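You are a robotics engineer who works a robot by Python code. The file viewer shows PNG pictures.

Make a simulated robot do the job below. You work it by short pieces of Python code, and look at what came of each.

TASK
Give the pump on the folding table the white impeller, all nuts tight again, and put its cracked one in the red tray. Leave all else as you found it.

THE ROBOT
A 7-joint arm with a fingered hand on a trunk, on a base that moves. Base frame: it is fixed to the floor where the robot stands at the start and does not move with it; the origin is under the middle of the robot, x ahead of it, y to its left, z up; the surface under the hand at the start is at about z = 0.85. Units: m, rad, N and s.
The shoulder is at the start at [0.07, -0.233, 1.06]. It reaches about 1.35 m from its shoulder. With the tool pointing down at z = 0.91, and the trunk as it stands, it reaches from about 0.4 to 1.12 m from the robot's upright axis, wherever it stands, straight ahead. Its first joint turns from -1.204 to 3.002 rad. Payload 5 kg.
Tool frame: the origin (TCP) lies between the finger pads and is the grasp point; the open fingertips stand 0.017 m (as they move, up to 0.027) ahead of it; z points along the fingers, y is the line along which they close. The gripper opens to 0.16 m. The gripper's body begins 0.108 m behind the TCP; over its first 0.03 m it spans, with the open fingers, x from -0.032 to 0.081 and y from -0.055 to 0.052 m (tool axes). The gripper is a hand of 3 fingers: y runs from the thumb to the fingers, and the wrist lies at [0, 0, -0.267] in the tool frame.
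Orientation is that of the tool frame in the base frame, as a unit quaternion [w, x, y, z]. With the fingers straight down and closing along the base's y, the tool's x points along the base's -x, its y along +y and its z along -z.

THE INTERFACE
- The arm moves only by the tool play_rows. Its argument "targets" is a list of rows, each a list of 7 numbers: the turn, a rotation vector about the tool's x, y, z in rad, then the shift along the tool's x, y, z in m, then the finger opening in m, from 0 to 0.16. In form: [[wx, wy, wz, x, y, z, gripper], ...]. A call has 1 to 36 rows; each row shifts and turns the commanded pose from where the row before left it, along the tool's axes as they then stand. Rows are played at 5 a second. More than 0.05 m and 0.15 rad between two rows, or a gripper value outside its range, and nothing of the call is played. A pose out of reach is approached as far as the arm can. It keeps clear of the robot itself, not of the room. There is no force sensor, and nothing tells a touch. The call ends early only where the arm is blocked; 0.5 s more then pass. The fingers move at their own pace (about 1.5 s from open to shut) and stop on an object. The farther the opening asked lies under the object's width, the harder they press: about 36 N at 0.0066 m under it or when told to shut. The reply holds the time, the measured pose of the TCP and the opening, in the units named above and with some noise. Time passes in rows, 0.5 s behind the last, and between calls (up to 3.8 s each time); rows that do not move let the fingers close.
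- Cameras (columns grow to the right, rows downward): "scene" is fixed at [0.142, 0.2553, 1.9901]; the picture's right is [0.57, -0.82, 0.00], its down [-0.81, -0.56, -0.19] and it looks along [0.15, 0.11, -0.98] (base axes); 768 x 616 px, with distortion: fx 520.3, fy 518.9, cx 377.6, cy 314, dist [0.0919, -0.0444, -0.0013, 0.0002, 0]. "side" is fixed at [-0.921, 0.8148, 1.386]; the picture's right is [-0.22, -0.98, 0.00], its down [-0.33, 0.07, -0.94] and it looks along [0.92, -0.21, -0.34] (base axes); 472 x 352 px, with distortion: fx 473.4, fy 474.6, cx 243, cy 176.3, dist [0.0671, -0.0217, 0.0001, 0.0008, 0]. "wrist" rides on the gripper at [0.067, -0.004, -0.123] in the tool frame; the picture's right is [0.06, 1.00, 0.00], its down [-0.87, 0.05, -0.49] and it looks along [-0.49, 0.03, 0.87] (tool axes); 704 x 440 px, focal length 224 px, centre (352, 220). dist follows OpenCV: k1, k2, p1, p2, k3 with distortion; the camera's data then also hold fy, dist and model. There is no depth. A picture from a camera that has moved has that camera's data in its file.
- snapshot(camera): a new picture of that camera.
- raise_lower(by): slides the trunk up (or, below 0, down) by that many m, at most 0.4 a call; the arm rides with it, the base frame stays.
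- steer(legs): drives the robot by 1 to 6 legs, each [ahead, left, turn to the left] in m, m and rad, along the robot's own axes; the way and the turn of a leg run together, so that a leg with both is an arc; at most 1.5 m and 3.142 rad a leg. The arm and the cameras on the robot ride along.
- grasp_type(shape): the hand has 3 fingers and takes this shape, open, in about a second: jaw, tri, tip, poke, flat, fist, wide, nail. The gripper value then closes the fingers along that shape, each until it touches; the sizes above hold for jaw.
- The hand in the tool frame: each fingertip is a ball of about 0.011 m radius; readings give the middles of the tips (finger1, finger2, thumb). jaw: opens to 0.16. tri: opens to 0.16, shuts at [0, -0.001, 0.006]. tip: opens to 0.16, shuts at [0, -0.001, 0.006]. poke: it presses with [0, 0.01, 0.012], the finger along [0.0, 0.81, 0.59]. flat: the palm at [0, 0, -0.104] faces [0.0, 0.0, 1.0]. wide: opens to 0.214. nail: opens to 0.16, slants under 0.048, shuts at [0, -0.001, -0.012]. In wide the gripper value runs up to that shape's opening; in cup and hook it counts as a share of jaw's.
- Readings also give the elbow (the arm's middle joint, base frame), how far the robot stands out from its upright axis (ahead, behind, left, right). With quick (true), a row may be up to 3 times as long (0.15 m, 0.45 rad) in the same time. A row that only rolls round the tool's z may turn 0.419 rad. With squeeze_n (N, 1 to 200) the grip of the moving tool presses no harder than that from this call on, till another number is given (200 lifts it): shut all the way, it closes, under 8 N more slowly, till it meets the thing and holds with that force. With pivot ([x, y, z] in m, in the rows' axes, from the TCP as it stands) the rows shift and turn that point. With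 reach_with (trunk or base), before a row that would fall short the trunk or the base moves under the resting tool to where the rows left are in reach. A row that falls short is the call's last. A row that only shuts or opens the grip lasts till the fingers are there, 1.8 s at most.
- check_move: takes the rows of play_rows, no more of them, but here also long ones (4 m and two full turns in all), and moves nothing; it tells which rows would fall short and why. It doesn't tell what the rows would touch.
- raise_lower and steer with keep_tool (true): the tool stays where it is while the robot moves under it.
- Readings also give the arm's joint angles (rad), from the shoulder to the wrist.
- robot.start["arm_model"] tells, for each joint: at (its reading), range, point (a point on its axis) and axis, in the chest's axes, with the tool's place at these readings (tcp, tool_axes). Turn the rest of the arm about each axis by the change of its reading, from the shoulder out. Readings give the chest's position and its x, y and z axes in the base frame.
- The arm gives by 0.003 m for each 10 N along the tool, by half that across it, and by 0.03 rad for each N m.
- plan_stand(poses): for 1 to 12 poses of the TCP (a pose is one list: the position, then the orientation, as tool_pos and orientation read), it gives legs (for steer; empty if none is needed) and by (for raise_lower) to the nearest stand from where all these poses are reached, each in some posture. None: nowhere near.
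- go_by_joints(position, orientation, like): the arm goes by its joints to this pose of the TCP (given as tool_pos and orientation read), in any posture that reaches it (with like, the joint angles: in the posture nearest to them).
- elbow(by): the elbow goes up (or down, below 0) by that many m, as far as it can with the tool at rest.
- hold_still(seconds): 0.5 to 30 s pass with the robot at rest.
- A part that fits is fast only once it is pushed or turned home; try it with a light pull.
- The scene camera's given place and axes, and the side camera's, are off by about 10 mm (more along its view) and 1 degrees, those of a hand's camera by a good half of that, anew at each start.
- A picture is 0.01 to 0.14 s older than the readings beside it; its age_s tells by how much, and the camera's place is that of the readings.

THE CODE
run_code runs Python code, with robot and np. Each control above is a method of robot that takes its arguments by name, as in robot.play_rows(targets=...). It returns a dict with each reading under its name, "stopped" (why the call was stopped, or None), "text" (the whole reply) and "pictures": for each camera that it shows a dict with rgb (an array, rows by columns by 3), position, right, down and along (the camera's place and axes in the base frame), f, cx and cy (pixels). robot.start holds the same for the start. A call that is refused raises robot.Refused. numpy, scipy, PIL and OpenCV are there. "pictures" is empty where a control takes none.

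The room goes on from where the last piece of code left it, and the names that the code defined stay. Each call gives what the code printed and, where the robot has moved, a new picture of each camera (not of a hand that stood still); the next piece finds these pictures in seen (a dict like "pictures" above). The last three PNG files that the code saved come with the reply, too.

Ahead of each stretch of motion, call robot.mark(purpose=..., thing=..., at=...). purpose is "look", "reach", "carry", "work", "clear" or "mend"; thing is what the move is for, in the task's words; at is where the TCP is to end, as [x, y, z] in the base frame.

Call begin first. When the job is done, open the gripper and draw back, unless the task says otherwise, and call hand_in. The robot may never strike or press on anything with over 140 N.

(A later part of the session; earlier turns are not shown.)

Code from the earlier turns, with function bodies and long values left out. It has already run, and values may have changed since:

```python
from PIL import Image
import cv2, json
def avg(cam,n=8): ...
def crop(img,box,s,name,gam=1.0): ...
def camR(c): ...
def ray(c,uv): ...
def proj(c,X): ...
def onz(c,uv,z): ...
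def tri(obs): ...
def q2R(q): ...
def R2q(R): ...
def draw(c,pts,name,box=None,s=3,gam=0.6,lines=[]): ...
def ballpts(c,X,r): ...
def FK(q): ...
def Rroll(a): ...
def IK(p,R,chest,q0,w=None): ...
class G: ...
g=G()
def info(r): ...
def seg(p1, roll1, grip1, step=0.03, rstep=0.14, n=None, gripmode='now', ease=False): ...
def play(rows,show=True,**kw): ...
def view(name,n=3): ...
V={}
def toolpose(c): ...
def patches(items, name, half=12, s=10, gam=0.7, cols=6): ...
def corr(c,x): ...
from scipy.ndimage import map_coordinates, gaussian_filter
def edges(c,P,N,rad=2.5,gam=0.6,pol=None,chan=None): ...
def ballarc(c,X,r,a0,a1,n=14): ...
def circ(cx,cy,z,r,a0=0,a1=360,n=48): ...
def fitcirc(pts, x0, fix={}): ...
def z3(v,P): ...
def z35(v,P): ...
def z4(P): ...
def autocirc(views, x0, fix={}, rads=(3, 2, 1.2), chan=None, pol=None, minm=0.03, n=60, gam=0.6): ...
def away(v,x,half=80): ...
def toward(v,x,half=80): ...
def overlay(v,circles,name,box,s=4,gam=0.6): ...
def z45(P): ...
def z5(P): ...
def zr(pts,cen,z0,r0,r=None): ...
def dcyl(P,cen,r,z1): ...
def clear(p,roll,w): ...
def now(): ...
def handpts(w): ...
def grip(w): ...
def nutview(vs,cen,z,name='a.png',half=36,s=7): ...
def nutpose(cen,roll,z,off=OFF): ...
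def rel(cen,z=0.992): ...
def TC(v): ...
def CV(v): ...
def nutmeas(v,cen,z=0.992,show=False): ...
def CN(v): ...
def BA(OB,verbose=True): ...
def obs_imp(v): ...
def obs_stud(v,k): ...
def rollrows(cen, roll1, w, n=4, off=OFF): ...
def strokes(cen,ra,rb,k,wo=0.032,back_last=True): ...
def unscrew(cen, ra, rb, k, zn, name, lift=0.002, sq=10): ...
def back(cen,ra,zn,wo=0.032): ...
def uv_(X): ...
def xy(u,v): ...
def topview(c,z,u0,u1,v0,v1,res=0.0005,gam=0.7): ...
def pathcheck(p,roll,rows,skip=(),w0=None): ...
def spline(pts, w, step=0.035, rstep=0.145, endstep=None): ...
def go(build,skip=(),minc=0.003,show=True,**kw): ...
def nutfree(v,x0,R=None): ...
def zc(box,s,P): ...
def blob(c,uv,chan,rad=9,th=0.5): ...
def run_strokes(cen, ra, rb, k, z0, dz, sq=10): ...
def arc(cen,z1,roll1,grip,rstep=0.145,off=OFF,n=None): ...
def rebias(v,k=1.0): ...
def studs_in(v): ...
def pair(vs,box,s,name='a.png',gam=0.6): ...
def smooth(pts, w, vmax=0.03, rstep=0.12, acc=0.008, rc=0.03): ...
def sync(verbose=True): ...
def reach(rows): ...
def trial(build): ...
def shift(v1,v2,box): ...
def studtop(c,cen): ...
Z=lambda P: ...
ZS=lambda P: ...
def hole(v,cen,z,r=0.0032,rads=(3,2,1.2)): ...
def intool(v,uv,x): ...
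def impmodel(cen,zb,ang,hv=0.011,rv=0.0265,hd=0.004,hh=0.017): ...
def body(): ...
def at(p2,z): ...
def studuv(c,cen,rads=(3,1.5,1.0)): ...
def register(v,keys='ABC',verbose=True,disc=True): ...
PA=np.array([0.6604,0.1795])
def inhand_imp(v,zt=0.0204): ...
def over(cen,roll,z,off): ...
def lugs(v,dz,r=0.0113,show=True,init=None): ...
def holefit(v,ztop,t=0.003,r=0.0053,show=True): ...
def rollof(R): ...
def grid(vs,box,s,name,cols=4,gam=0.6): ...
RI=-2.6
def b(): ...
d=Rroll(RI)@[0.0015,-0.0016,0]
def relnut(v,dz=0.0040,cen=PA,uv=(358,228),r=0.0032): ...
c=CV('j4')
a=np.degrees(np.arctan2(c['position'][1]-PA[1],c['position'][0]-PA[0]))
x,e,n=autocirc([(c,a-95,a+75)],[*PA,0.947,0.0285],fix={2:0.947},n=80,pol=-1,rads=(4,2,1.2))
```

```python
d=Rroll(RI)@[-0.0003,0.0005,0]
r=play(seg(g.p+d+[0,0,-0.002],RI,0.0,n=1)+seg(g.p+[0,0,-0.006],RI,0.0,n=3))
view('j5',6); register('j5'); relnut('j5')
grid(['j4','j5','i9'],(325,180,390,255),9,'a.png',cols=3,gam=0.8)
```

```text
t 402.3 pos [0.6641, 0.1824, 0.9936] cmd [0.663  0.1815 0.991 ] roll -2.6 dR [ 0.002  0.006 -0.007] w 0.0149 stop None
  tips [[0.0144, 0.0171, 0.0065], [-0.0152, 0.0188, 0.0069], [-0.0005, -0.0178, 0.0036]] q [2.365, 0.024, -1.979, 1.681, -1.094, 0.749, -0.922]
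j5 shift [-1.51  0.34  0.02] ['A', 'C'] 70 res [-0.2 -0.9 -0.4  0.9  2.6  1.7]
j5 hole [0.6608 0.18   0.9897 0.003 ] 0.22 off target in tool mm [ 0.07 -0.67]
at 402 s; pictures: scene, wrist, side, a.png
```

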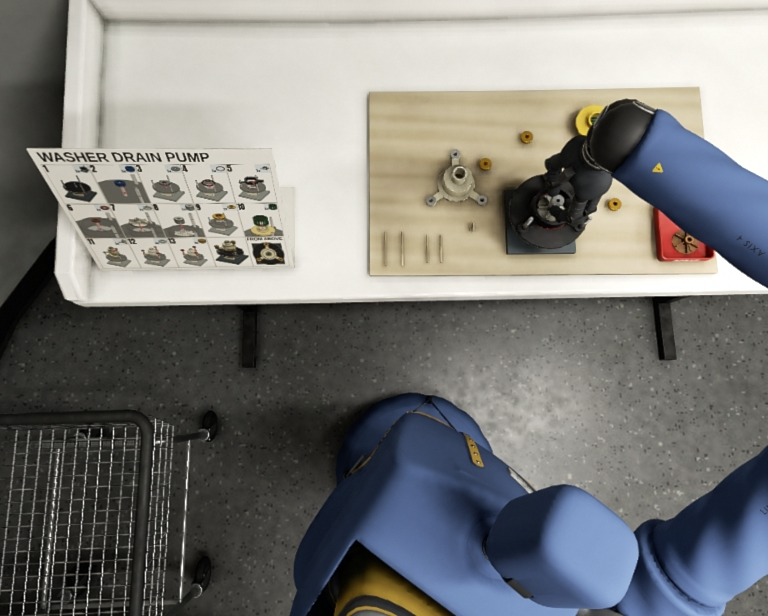

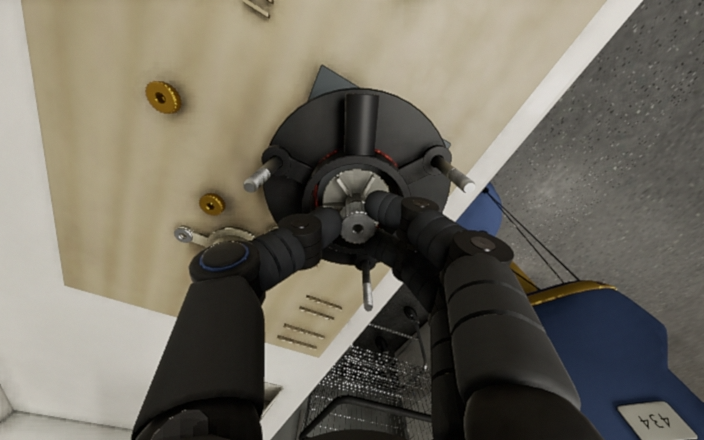

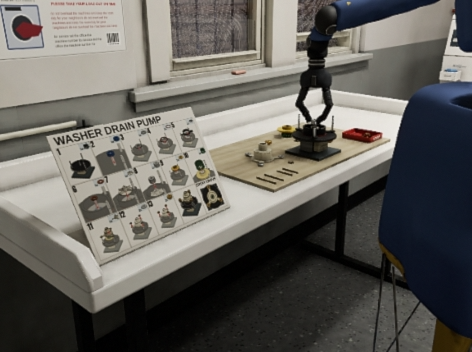

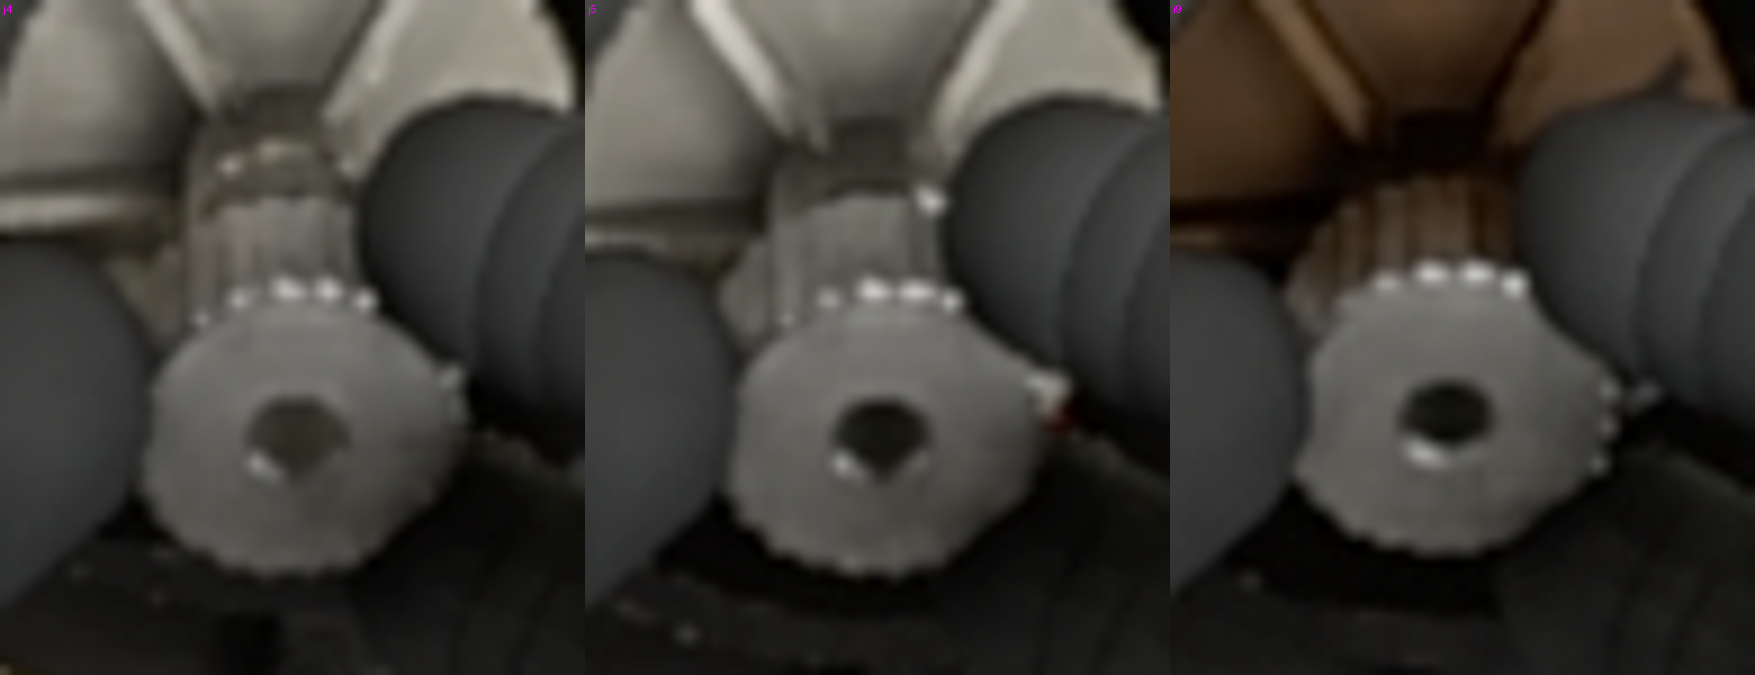

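```python
g.b=np.array([-0.0005,0.0005,0.0024])
rows=seg(nutpose(PA,RI,0.9862,0.0032),RI,0.0,n=3)
r=play(rows)
view('j6',4); register('j6'); relnut('j6')
grid(['j5','j6','i2'],(325,180,390,255),9,'a.png',cols=3,gam=0.8)
```

```text
t 403.2 pos [0.663, 0.1821, 0.9876] cmd [0.6625 0.1817 0.9838] roll -2.6 dR [ 0.002  0.006 -0.007] w 0.015 stop None
  tips [[0.0144, 0.0171, 0.0065], [-0.0152, 0.0183, 0.0061], [0.0002, -0.0191, 0.0045]] q [2.356, 0.026, -1.977, 1.689, -1.091, 0.737, -0.915]
j6 shift [-1.34 -0.05  0.79] ['A'] 72 res [-0.2 -0.1  2.3  0.2]
j6 hole [0.6612 0.1791 0.9837 0.0029] 0.15 off target in tool mm [ 0.93 -0.07]
at 403 s; pictures: scene, wrist, side, a.png
```

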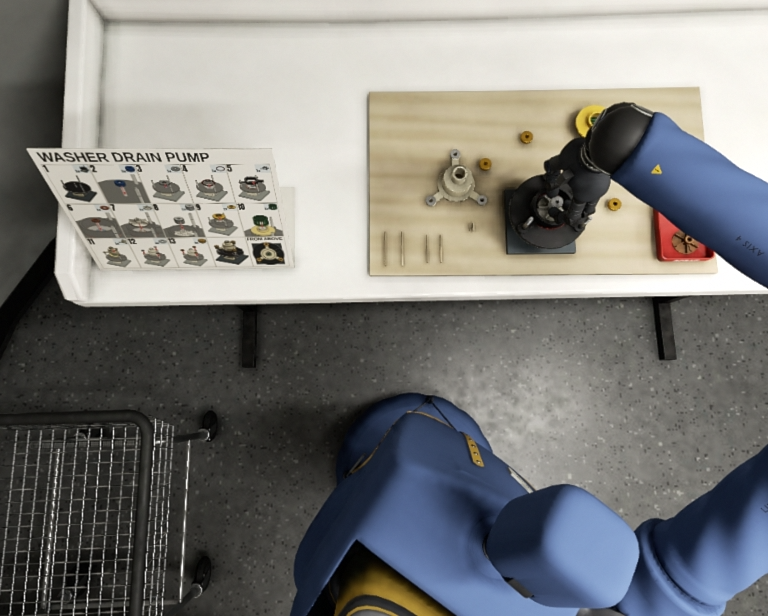

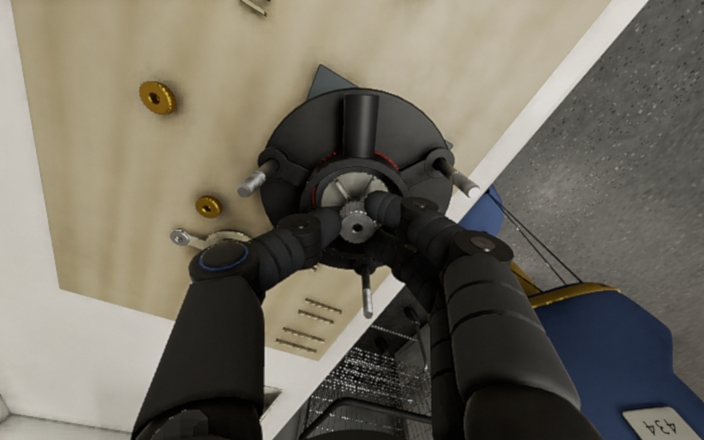

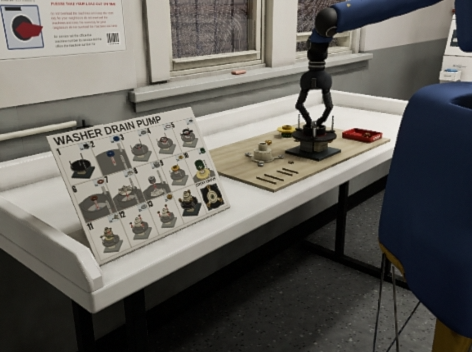

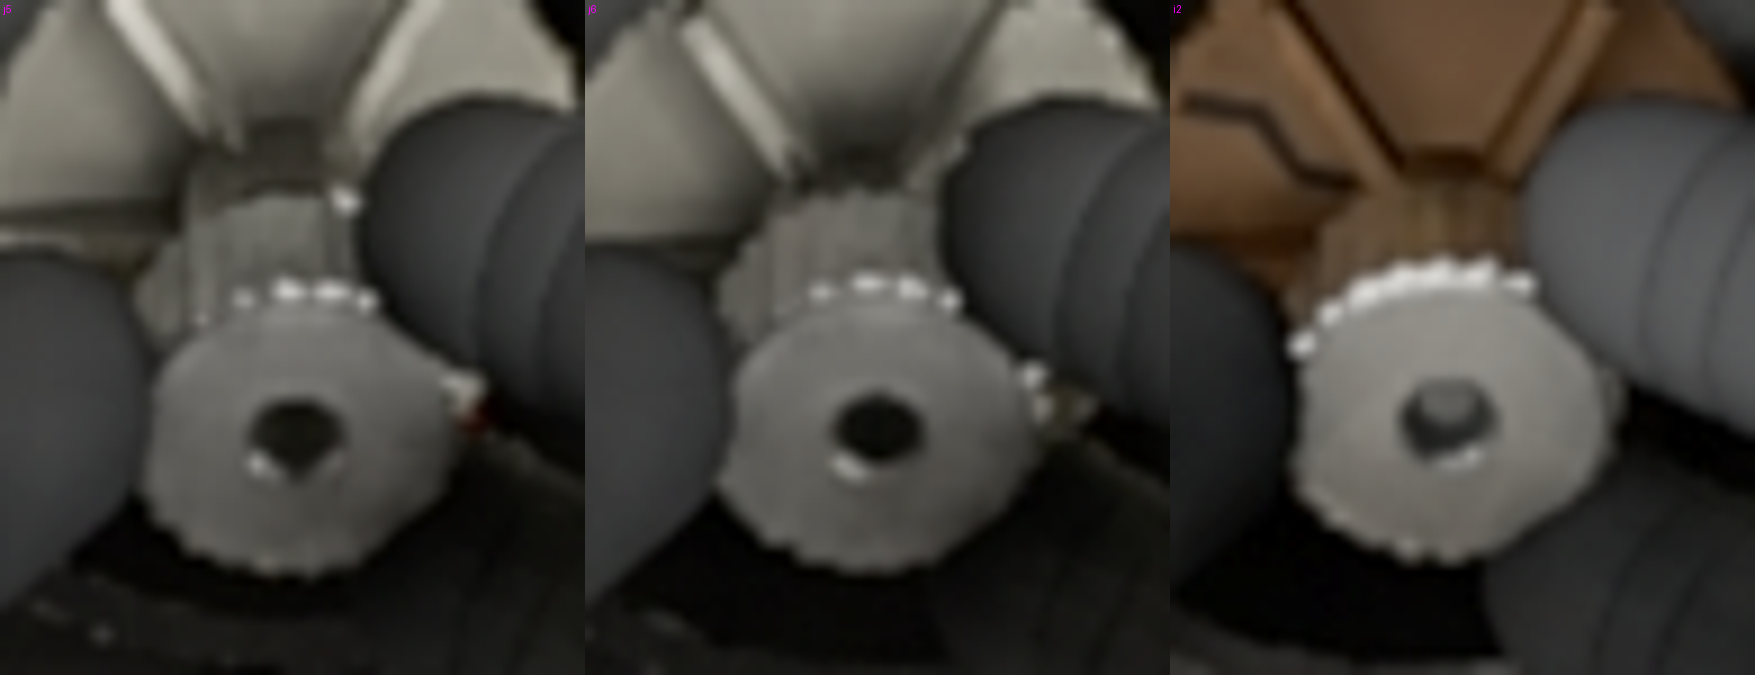

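```python
robot.mark(purpose='work',thing='impeller nut',at=[float(PA[0]),float(PA[1]),0.9835])
g.b=np.array([-0.0002,0.0003,0.0024])
rows=trial(lambda: arc(PA,0.9857,1.2,0.0,rstep=0.25,off=0.0028)); print(reach(rows)[0],pathcheck(g.p,g.roll,rows))
r=play(arc(PA,0.9857,1.2,0.0,rstep=0.25,off=0.0028),quick=True,squeeze_n=10)
view('j7',4); register('j7'); relnut('j7',uv=(357,227))
grid(['i1','i4','i5','j7'],(320,180,395,255),6.4,'a.png',cols=4,gam=1.0)
```

```text
True (np.float64(0.0037), 'hous', 14)
t 406.9 pos [0.658, 0.1797, 0.986] cmd [0.658  0.1782 0.9833] roll 1.2 dR [ 0.003  0.001 -0.01 ] w 0.0149 stop None
  tips [[0.0145, 0.0163, 0.0058], [-0.0152, 0.0183, 0.0061], [0.0002, -0.0191, 0.0045]] q [2.279, 0.061, -1.869, 1.691, -1.229, 0.668, 2.85]
j7 shift [-0.79 -0.11  0.68] ['A', 'B'] 67 res [ 0.7 -7.8 -0.3  1.   0.8  1.3]
j7 hole [0.6604 0.1804 0.9827 0.0034] 0.17 off target in tool mm [0.88 0.35]
at 407 s; pictures: scene, wrist, side, a.png
```

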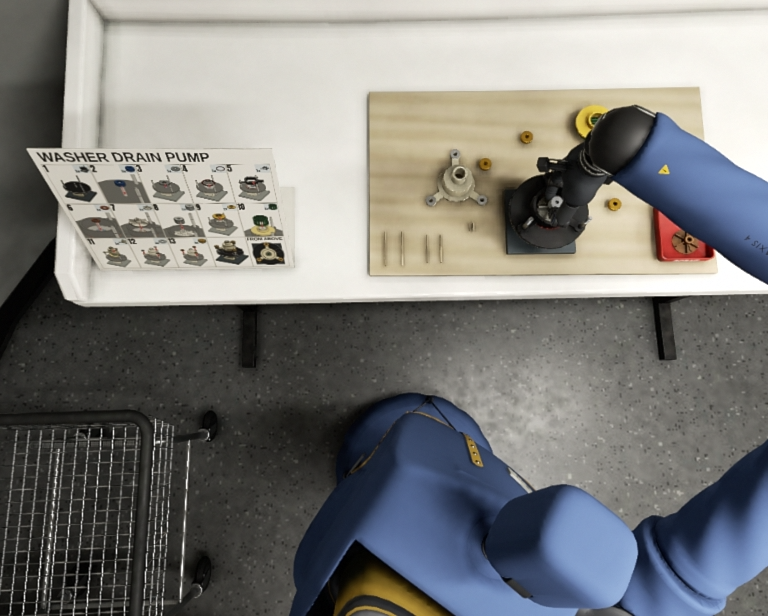

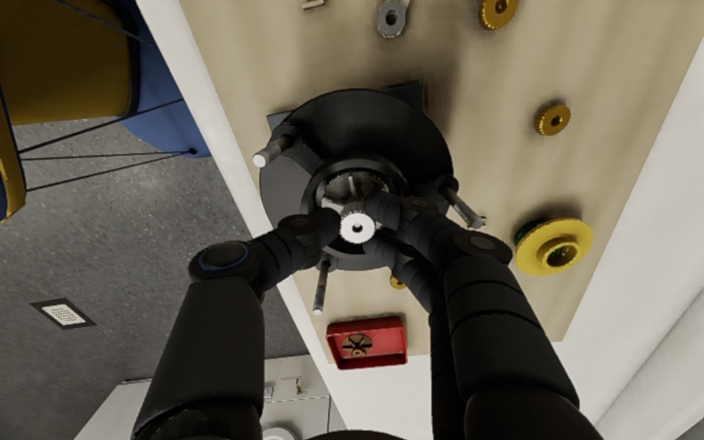

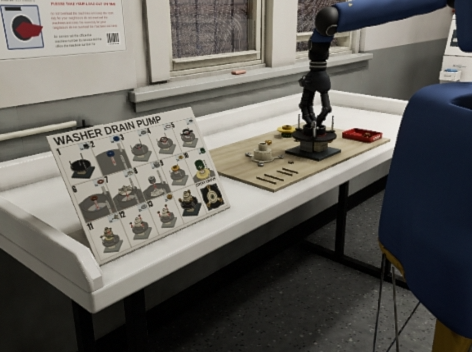

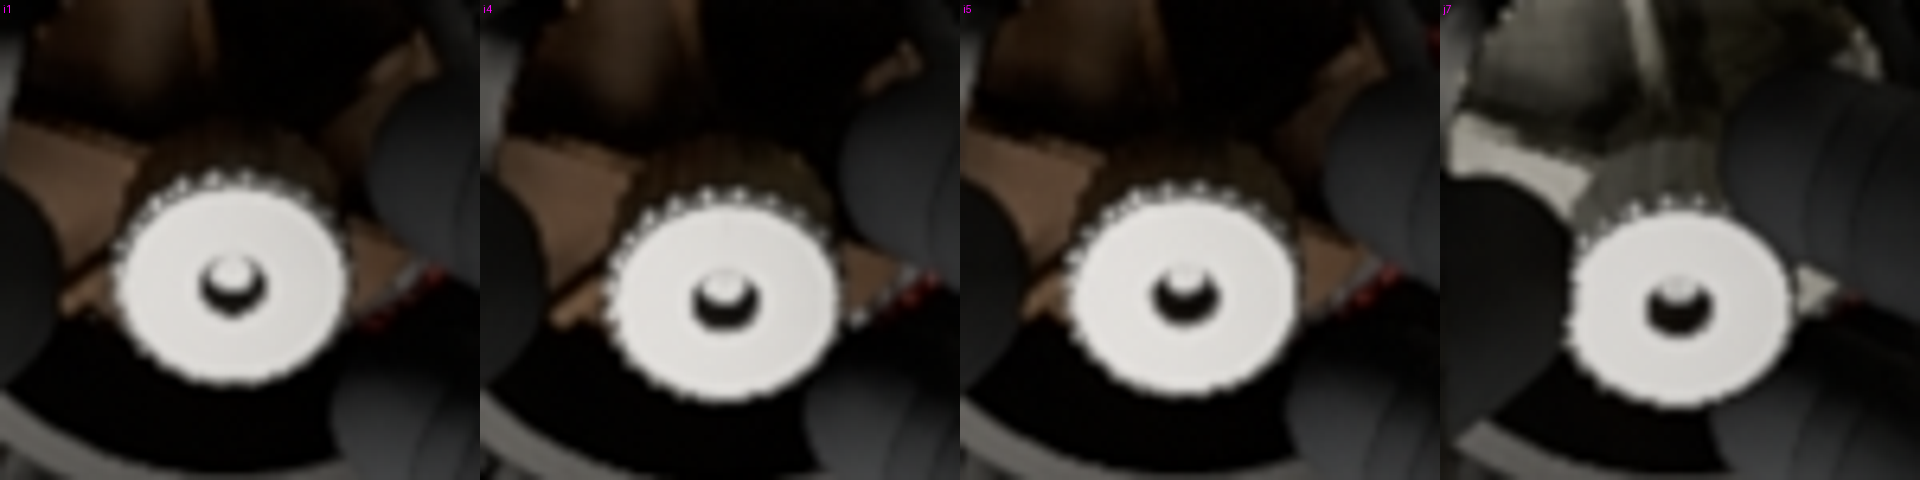

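```python
def gauge(v):
    c=V[v]; im=cv2.cvtColor(c['rgb'],cv2.COLOR_RGB2GRAY).astype(float)
    sub=im[216:238,347:368]; top=np.percentile(sub,80); 
    m=(top-sub)/top; ys,xs=np.mgrid[216:238,347:368]; w=np.clip(m-0.3,0,1)*(np.hypot(xs-357,ys-226)<8); cx=(w*xs).sum()/w.sum(); cy=(w*ys).sum()/w.sum()
    col=map_coordinates(im,[np.arange(cy-4,cy+6,0.1),np.full(100,cx)],order=1); return round(((top-col)/top).clip(0,1).sum()*0.1,2)
for v in ['i1','i4','i5','j7']: print(v,gauge(v))
g.b=np.array([0.0,0.0005,0.0024])
def istroke(z0,z1,sq=10):
    rows=grip(0.029)+arc(PA,z0,-4.45,0.029,rstep=0.36,off=0.0022)+grip(0.0)
    r=play(rows,quick=True,squeeze_n=sq,show=False)
    if r['stopped']: raise RuntimeError
    print('  gripped',r['gripper_width'],r['tool_pos'])
    r=play(arc(PA,z1,1.2,0.0,rstep=0.3,off=0.0025),quick=True,squeeze_n=sq)
    return r
r=istroke(0.9857,0.9848)
view('j8',4); print(gauge('j8'))
grid(['i1','j7','j8'],(320,180,395,255),6.4,'a.png',cols=4,gam=1.0)
```

```text
i1 3.71
i4 3.87
i5 4.67
j7 5.24
  gripped 0.0165 [0.658, 0.18, 0.986]
t 416.4 pos [0.6572, 0.1781, 0.9857] cmd [0.6581 0.1781 0.9824] roll 1.2 dR [-0.004 -0.002 -0.008] w 0.0154 stop None
  tips [[0.015, 0.0194, 0.0061], [-0.0152, 0.0183, 0.0061], [0.0002, -0.0191, 0.0045]] q [2.265, 0.063, -1.85, 1.689, -1.257, 0.654, 2.841]
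4.75
at 416 s; pictures: scene, wrist, side, a.png
```

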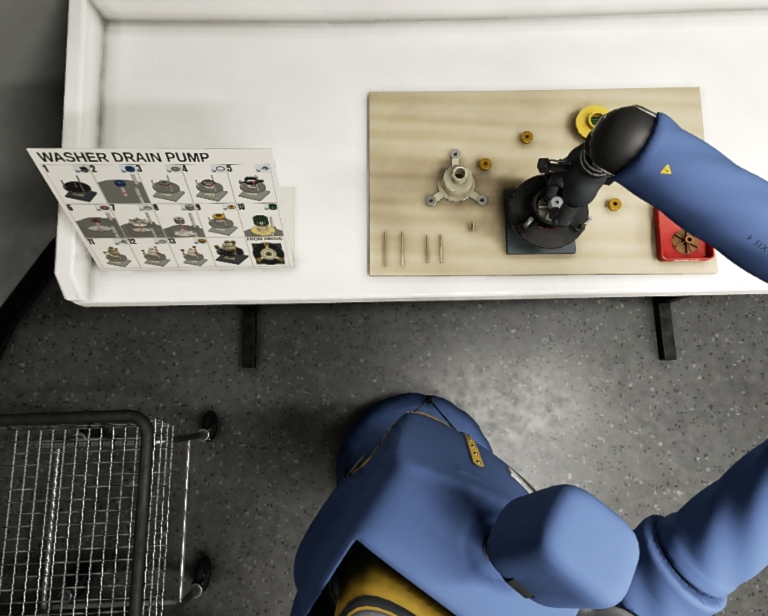

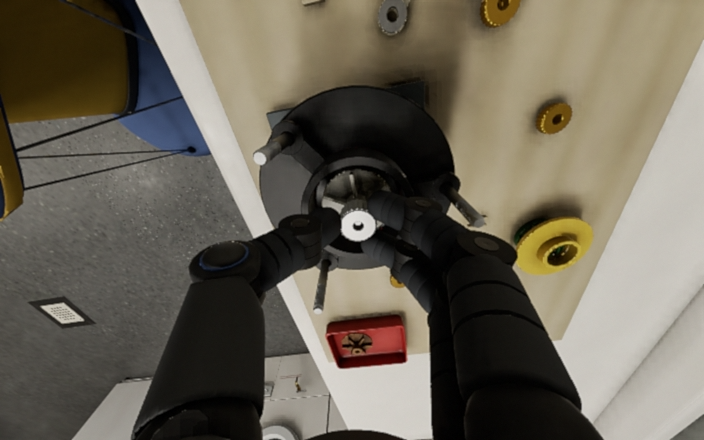

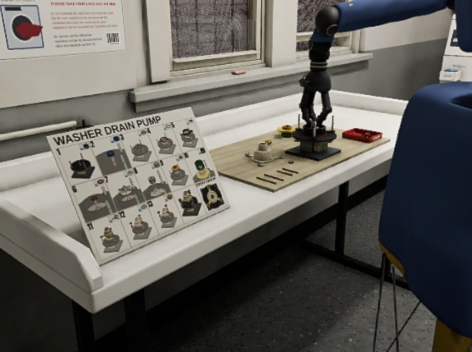

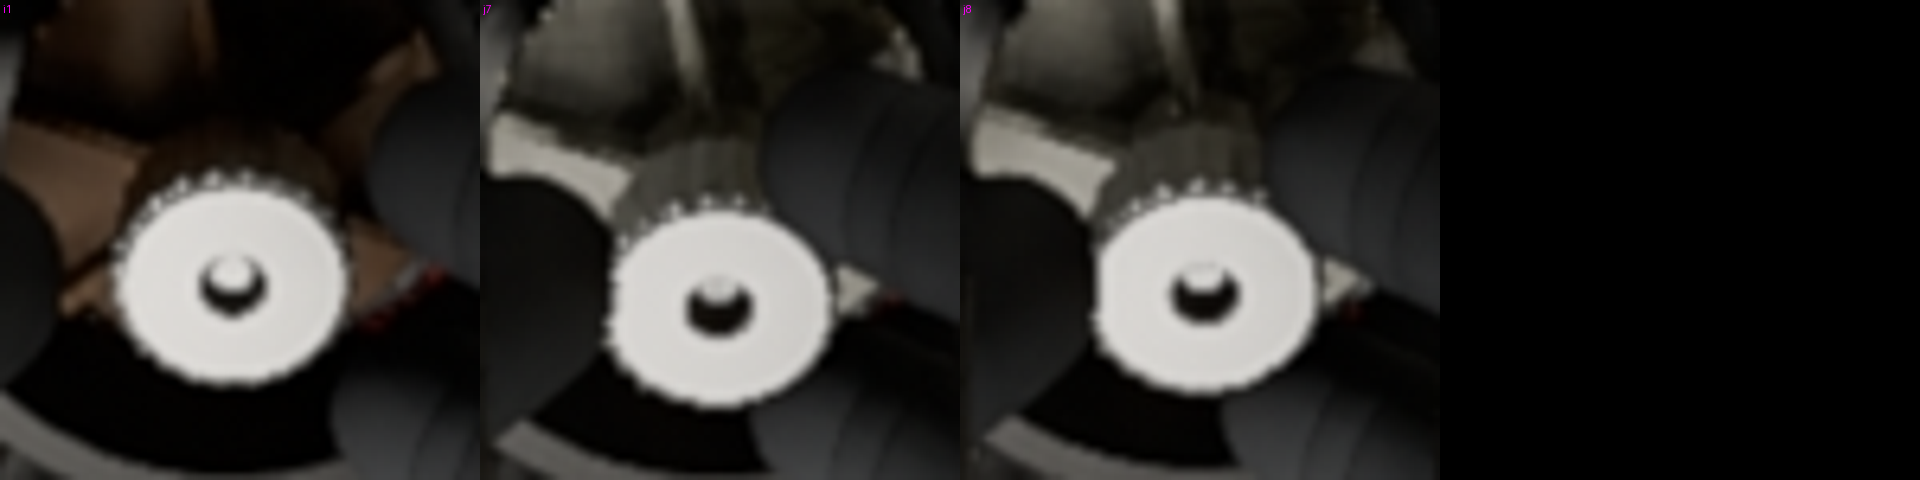

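```python
g.b=np.array([0.0,0.0003,0.0026])
r=istroke(0.9850,0.9842)
view('j9',4); print(gauge('j9'))
grid(['i1','j7','j8','j9'],(320,180,395,255),6.4,'a.png',cols=4,gam=1.0)
```

```text
gripped 0.0159 [0.6563, 0.1807, 0.9856]
t 426.4 pos [0.6572, 0.1799, 0.9862] cmd [0.6581 0.1783 0.9816] roll 1.2 dR [-0.001 -0.002 -0.013] w 0.0158 stop None
  tips [[0.0148, 0.0165, 0.0059], [-0.0161, 0.019, 0.0058], [0.0, -0.0191, 0.004]] q [2.267, 0.065, -1.85, 1.689, -1.253, 0.656, 2.847]
3.81
at 426 s; pictures: scene, wrist, side, a.png
```

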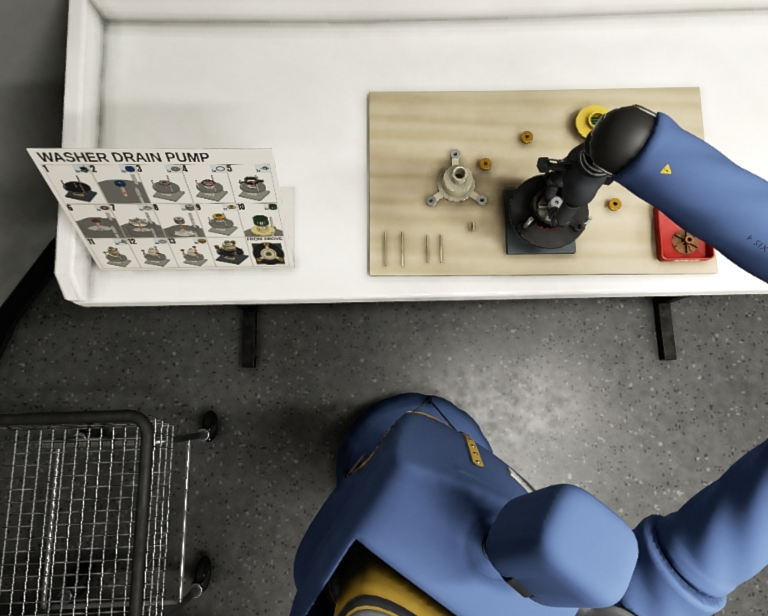

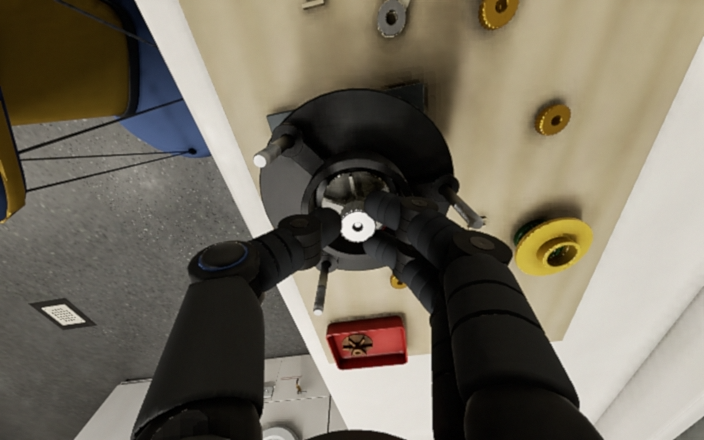

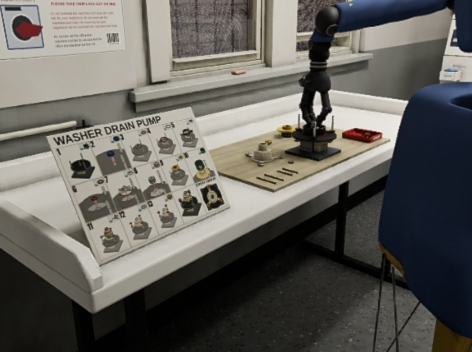

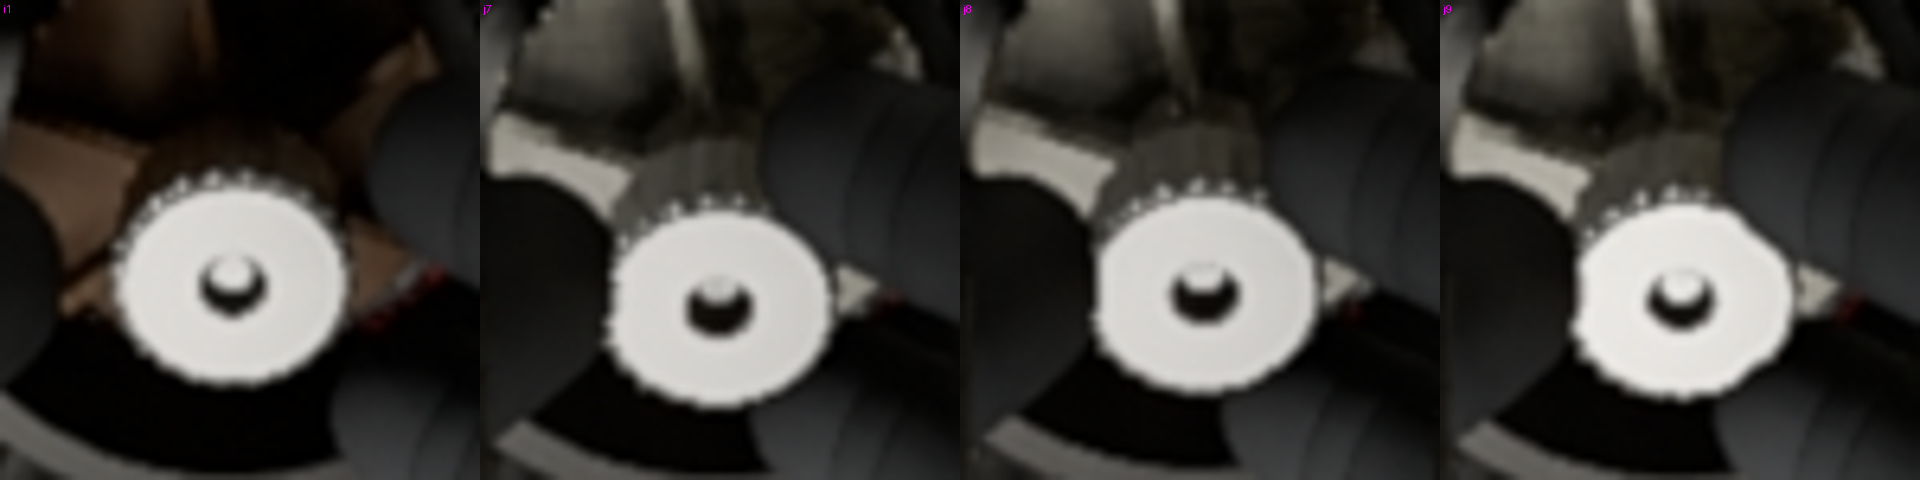

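```python
g.b=np.array([-0.0004,0.0006,0.0032])
rows=grip(0.029)+arc(PA,0.9842,-4.45,0.029,rstep=0.36,off=0.0022)+grip(0.0)
r=play(rows,quick=True,squeeze_n=14); view('j10',3)
r=play(arc(PA,0.9838,-2.0,0.0,rstep=0.25,off=0.0025),quick=True,squeeze_n=14); view('j11',3)
r=play(arc(PA,0.9836,-0.52,0.0,rstep=0.145,off=0.0025),squeeze_n=14); view('j12',3)
grid(['j10','j11','j12','i2'],(320,180,395,255),6.4,'a.png',cols=4,gam=0.8)
```

```text
t 432.0 pos [0.6573, 0.1798, 0.9867] cmd [0.6587 0.1795 0.981 ] roll -4.45 dR [-0.001  0.002 -0.01 ] w 0.0171 stop None
  tips [[0.0147, 0.0198, 0.0065], [-0.0148, 0.0165, 0.006], [0.0, -0.0191, 0.004]] q [2.747, -0.25, -2.56, 1.775, -0.035, 0.904, -2.271]
t 434.4 pos [0.6625, 0.1821, 0.9855] cmd [0.6631 0.1799 0.9806] roll -2.0 dR [ 0.002  0.003 -0.011] w 0.0163 stop None
  tips [[0.0142, 0.0187, 0.0057], [-0.0149, 0.0159, 0.0043], [0.0, -0.0191, 0.004]] q [2.377, 0.023, -2.004, 1.698, -1.051, 0.747, -0.291]
t 436.9 pos [0.6632, 0.1765, 0.9852] cmd [0.662  0.1767 0.9804] roll -0.52 dR [ 0.002 -0.001 -0.011] w 0.0161 stop None
  tips [[0.0143, 0.0184, 0.0062], [-0.0151, 0.0163, 0.0055], [-0.0004, -0.0184, 0.0044]] q [2.283, 0.063, -1.88, 1.688, -1.222, 0.668, 1.126]
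at 437 s; pictures: scene, wrist, side, a.png
```

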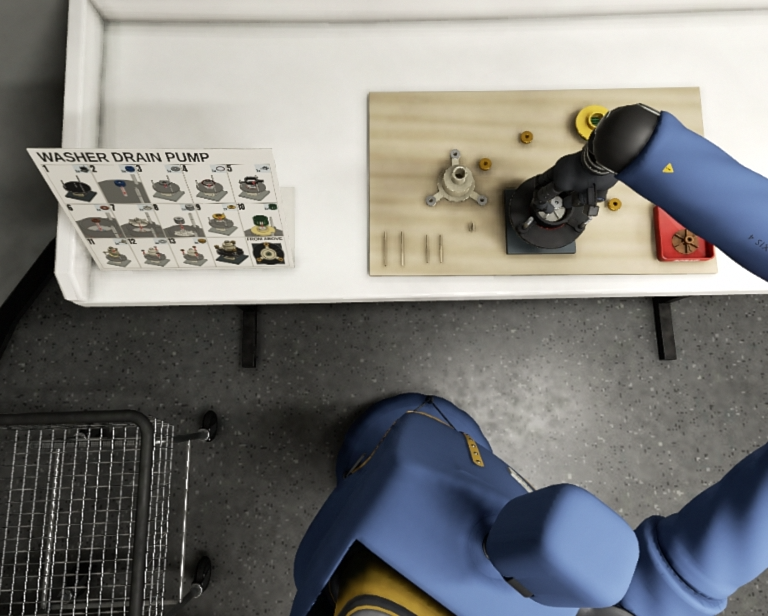

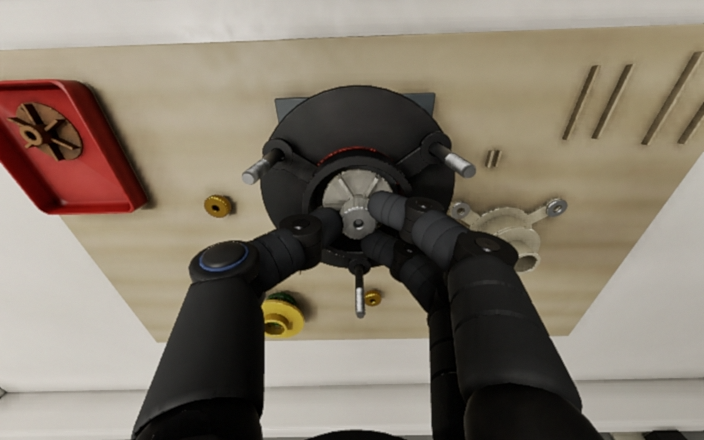

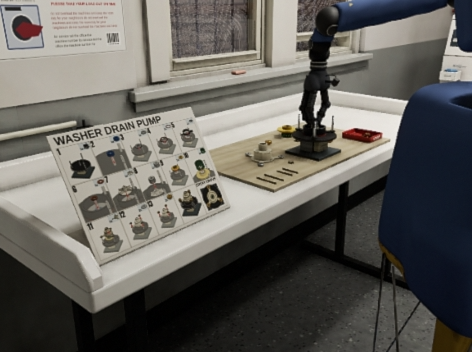

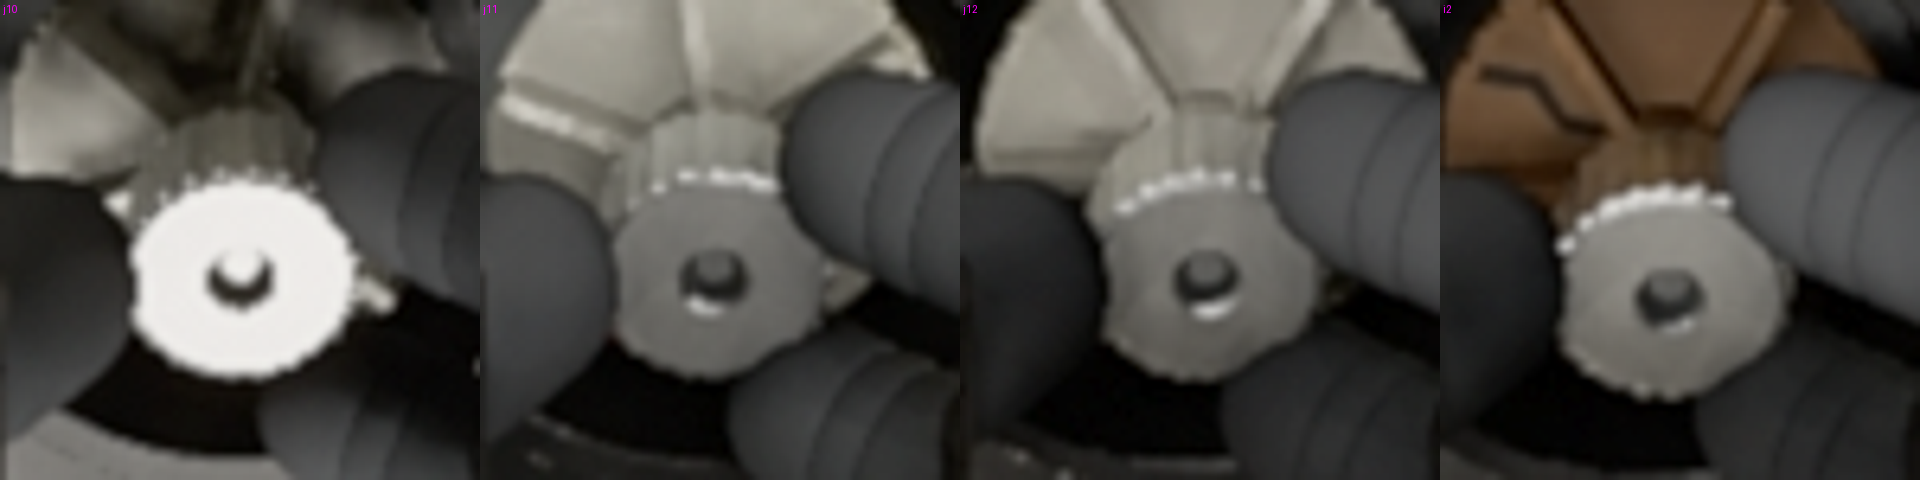

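```python
def unwrap(v,cen,z,r0=0.009,r1=0.016,nr=36,na=720):
    c=CV(v); p,R=TC(v); ro=rollof(R)
    # angle measured in the tool frame (0 = tool +x = towards the camera), clockwise from above
    A=np.linspace(-np.pi,np.pi,na,endpoint=False); rr=np.linspace(r0,r1,nr)
    d=(Rroll(ro)@np.stack([np.cos(A),np.sin(A),0*A])).T
    X=np.r_[cen,z]+rr[:,None,None]*d[None]; P=proj(c,X.reshape(-1,3)).reshape(nr,na,2)
    im=(c['rgb']/255.)**0.7
    return np.stack([map_coordinates(im[...,k],[P[...,1]-0.5,P[...,0]-0.5],order=3) for k in range(3)],-1),ro
def icen(v,z=0.9797):
    V[v].pop('shift',None); c=CV(v)
    x,e,n=autocirc([(c,0,360)],[*onz(c,(358,224),z)[:2],z,0.0034],pol=1,n=24,fix={2:z,3:0.0034}); return x[:2]
ims=[]
for v in ['j9','j10','j11','j12']:
    U,ro=unwrap(v,icen(v),0.9797); ims.append(U)
    s=U[18:26].mean((0,2)); A=np.linspace(-np.pi,np.pi,720,endpoint=False)
    s=s-np.convolve(np.r_[s[-15:],s,s[:15]],np.ones(31)/31,'valid'); w=(np.abs(A+0.15)<0.75)|(np.abs(np.abs(A)-np.pi)<0.6)
    sp=[abs((s*w*np.exp(-1j*N*A)).sum()) for N in range(16,40)]; print(v,round(ro,2),np.argsort(sp)[::-1][:4]+16,np.round(np.sort(sp)[::-1][:4],1))
Image.fromarray((np.clip(np.vstack(ims),0,1)*255).astype(np.uint8)).resize((1800,144*5),Image.BICUBIC).save('a.png')
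```

```text
j9 1.21 [24 26 22 28] [5.9 5.6 4.3 3.8]
j10 1.84 [24 26 22 36] [5.4 4.3 3.6 2. ]
j11 -1.99 [28 23 26 21] [2.9 2.8 2.4 2. ]
j12 -0.51 [26 28 24 27] [3.2 3.1 2.6 2.4]
at 437 s; pictures: a.png
```

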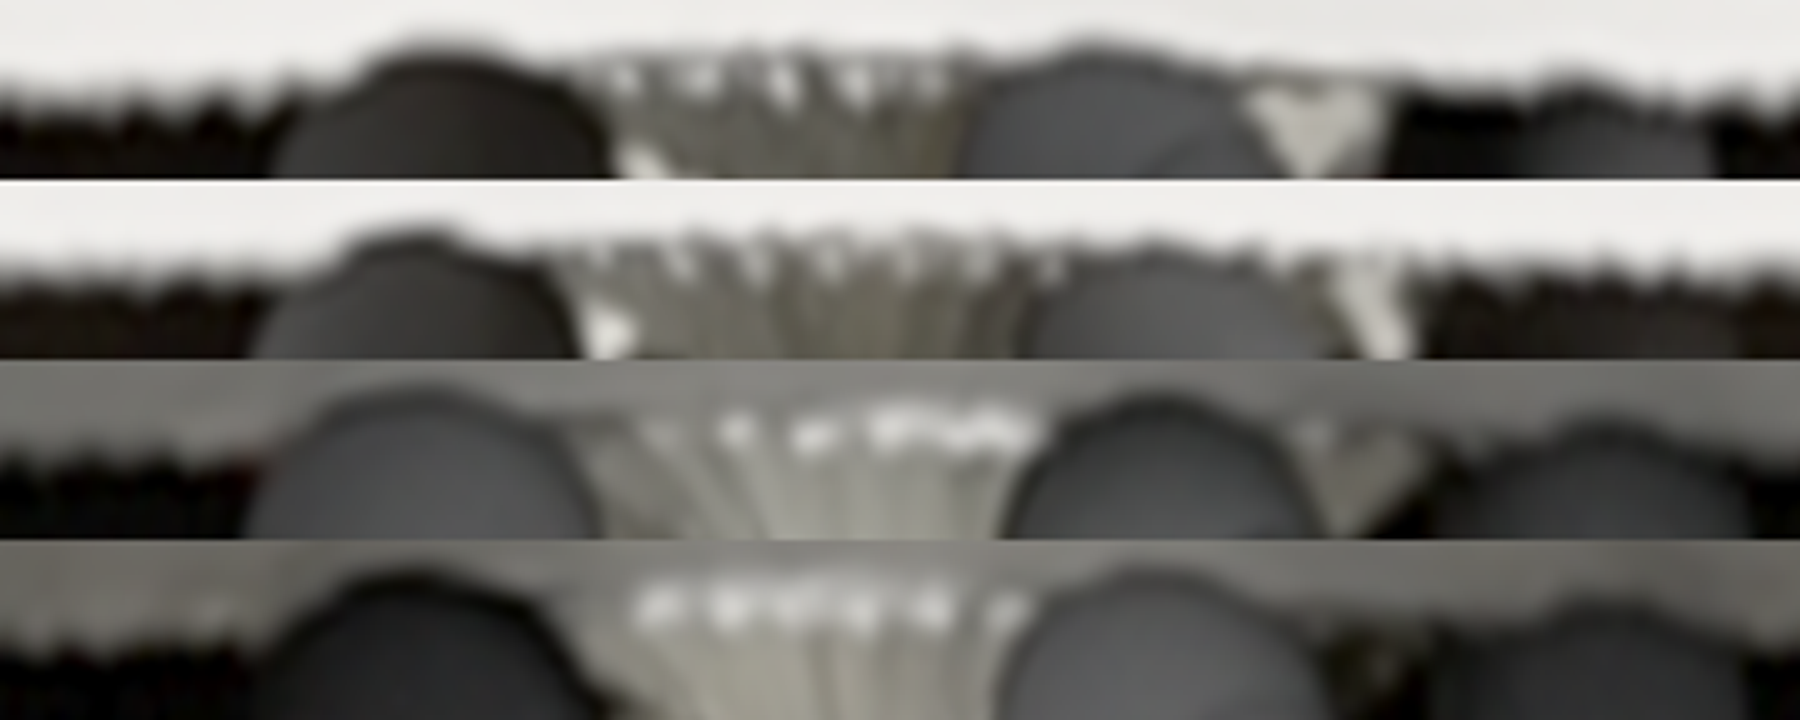

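```python
g.b=np.array([-0.0002,0.0005,0.0032])
r=play(arc(PA,0.9834,1.07,0.0,rstep=0.145,off=0.0025),squeeze_n=18); view('j13',4)
r=play(arc(PA,0.9834,1.2,0.0,rstep=0.145,off=0.0025),squeeze_n=18); view('j14',4)
def phase(v,N=24):
    U,ro=unwrap(v,icen(v),0.9797); s=U[14:24].mean((0,2)); A=np.linspace(-np.pi,np.pi,720,endpoint=False)
    s=s-np.convolve(np.r_[s[-15:],s,s[:15]],np.ones(31)/31,'valid'); w=(np.abs(A+0.45)<0.5)
    z=(s*w*np.exp(-1j*N*A)).sum(); ph=-np.angle(z)/N; P=2*np.pi/N
    print(v,'roll',round(ro,3),'phase in tool',round(ph%P,3),'in world',round((ph+ro)%P,3),'amp',round(abs(z),1)); return U
ims=[phase(v) for v in ['i1','j9','j10','j13','j14']]
Image.fromarray((np.clip(np.vstack(ims),0,1)*255).astype(np.uint8)).resize((1800,180*5),Image.BICUBIC).save('a.png')
print([gauge(v) for v in ['i1','j13','j14']])
```

```text
t 439.4 pos [0.6582, 0.1753, 0.9862] cmd [0.6584 0.1778 0.9802] roll 1.07 dR [-0.001  0.003 -0.001] w 0.0159 stop None
  tips [[0.015, 0.0176, 0.0056], [-0.0151, 0.0163, 0.0055], [-0.0004, -0.0184, 0.0044]] q [2.262, 0.066, -1.847, 1.688, -1.262, 0.654, 2.702]
t 440.1 pos [0.6573, 0.178, 0.9874] cmd [0.6583 0.1781 0.9802] roll 1.2 dR [-0.001  0.003  0.003] w 0.016 stop None
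  tips [[0.015, 0.0176, 0.0056], [-0.0152, 0.018, 0.0059], [-0.0004, -0.0184, 0.0044]] q [2.267, 0.063, -1.852, 1.688, -1.253, 0.663, 2.829]
i1 roll 1.197 phase in tool 0.03 in world 0.18 amp 5.0
j9 roll 1.212 phase in tool 0.103 in world 0.006 amp 4.8
j10 roll 1.843 phase in tool 0.017 in world 0.028 amp 3.7
j13 roll 1.071 phase in tool 0.256 in world 0.018 amp 3.1
j14 roll 1.198 phase in tool 0.194 in world 0.083 amp 2.6
[np.float64(3.71), np.float64(3.68), np.float64(3.27)]
at 440 s; pictures: scene, wrist, side, a.png
```

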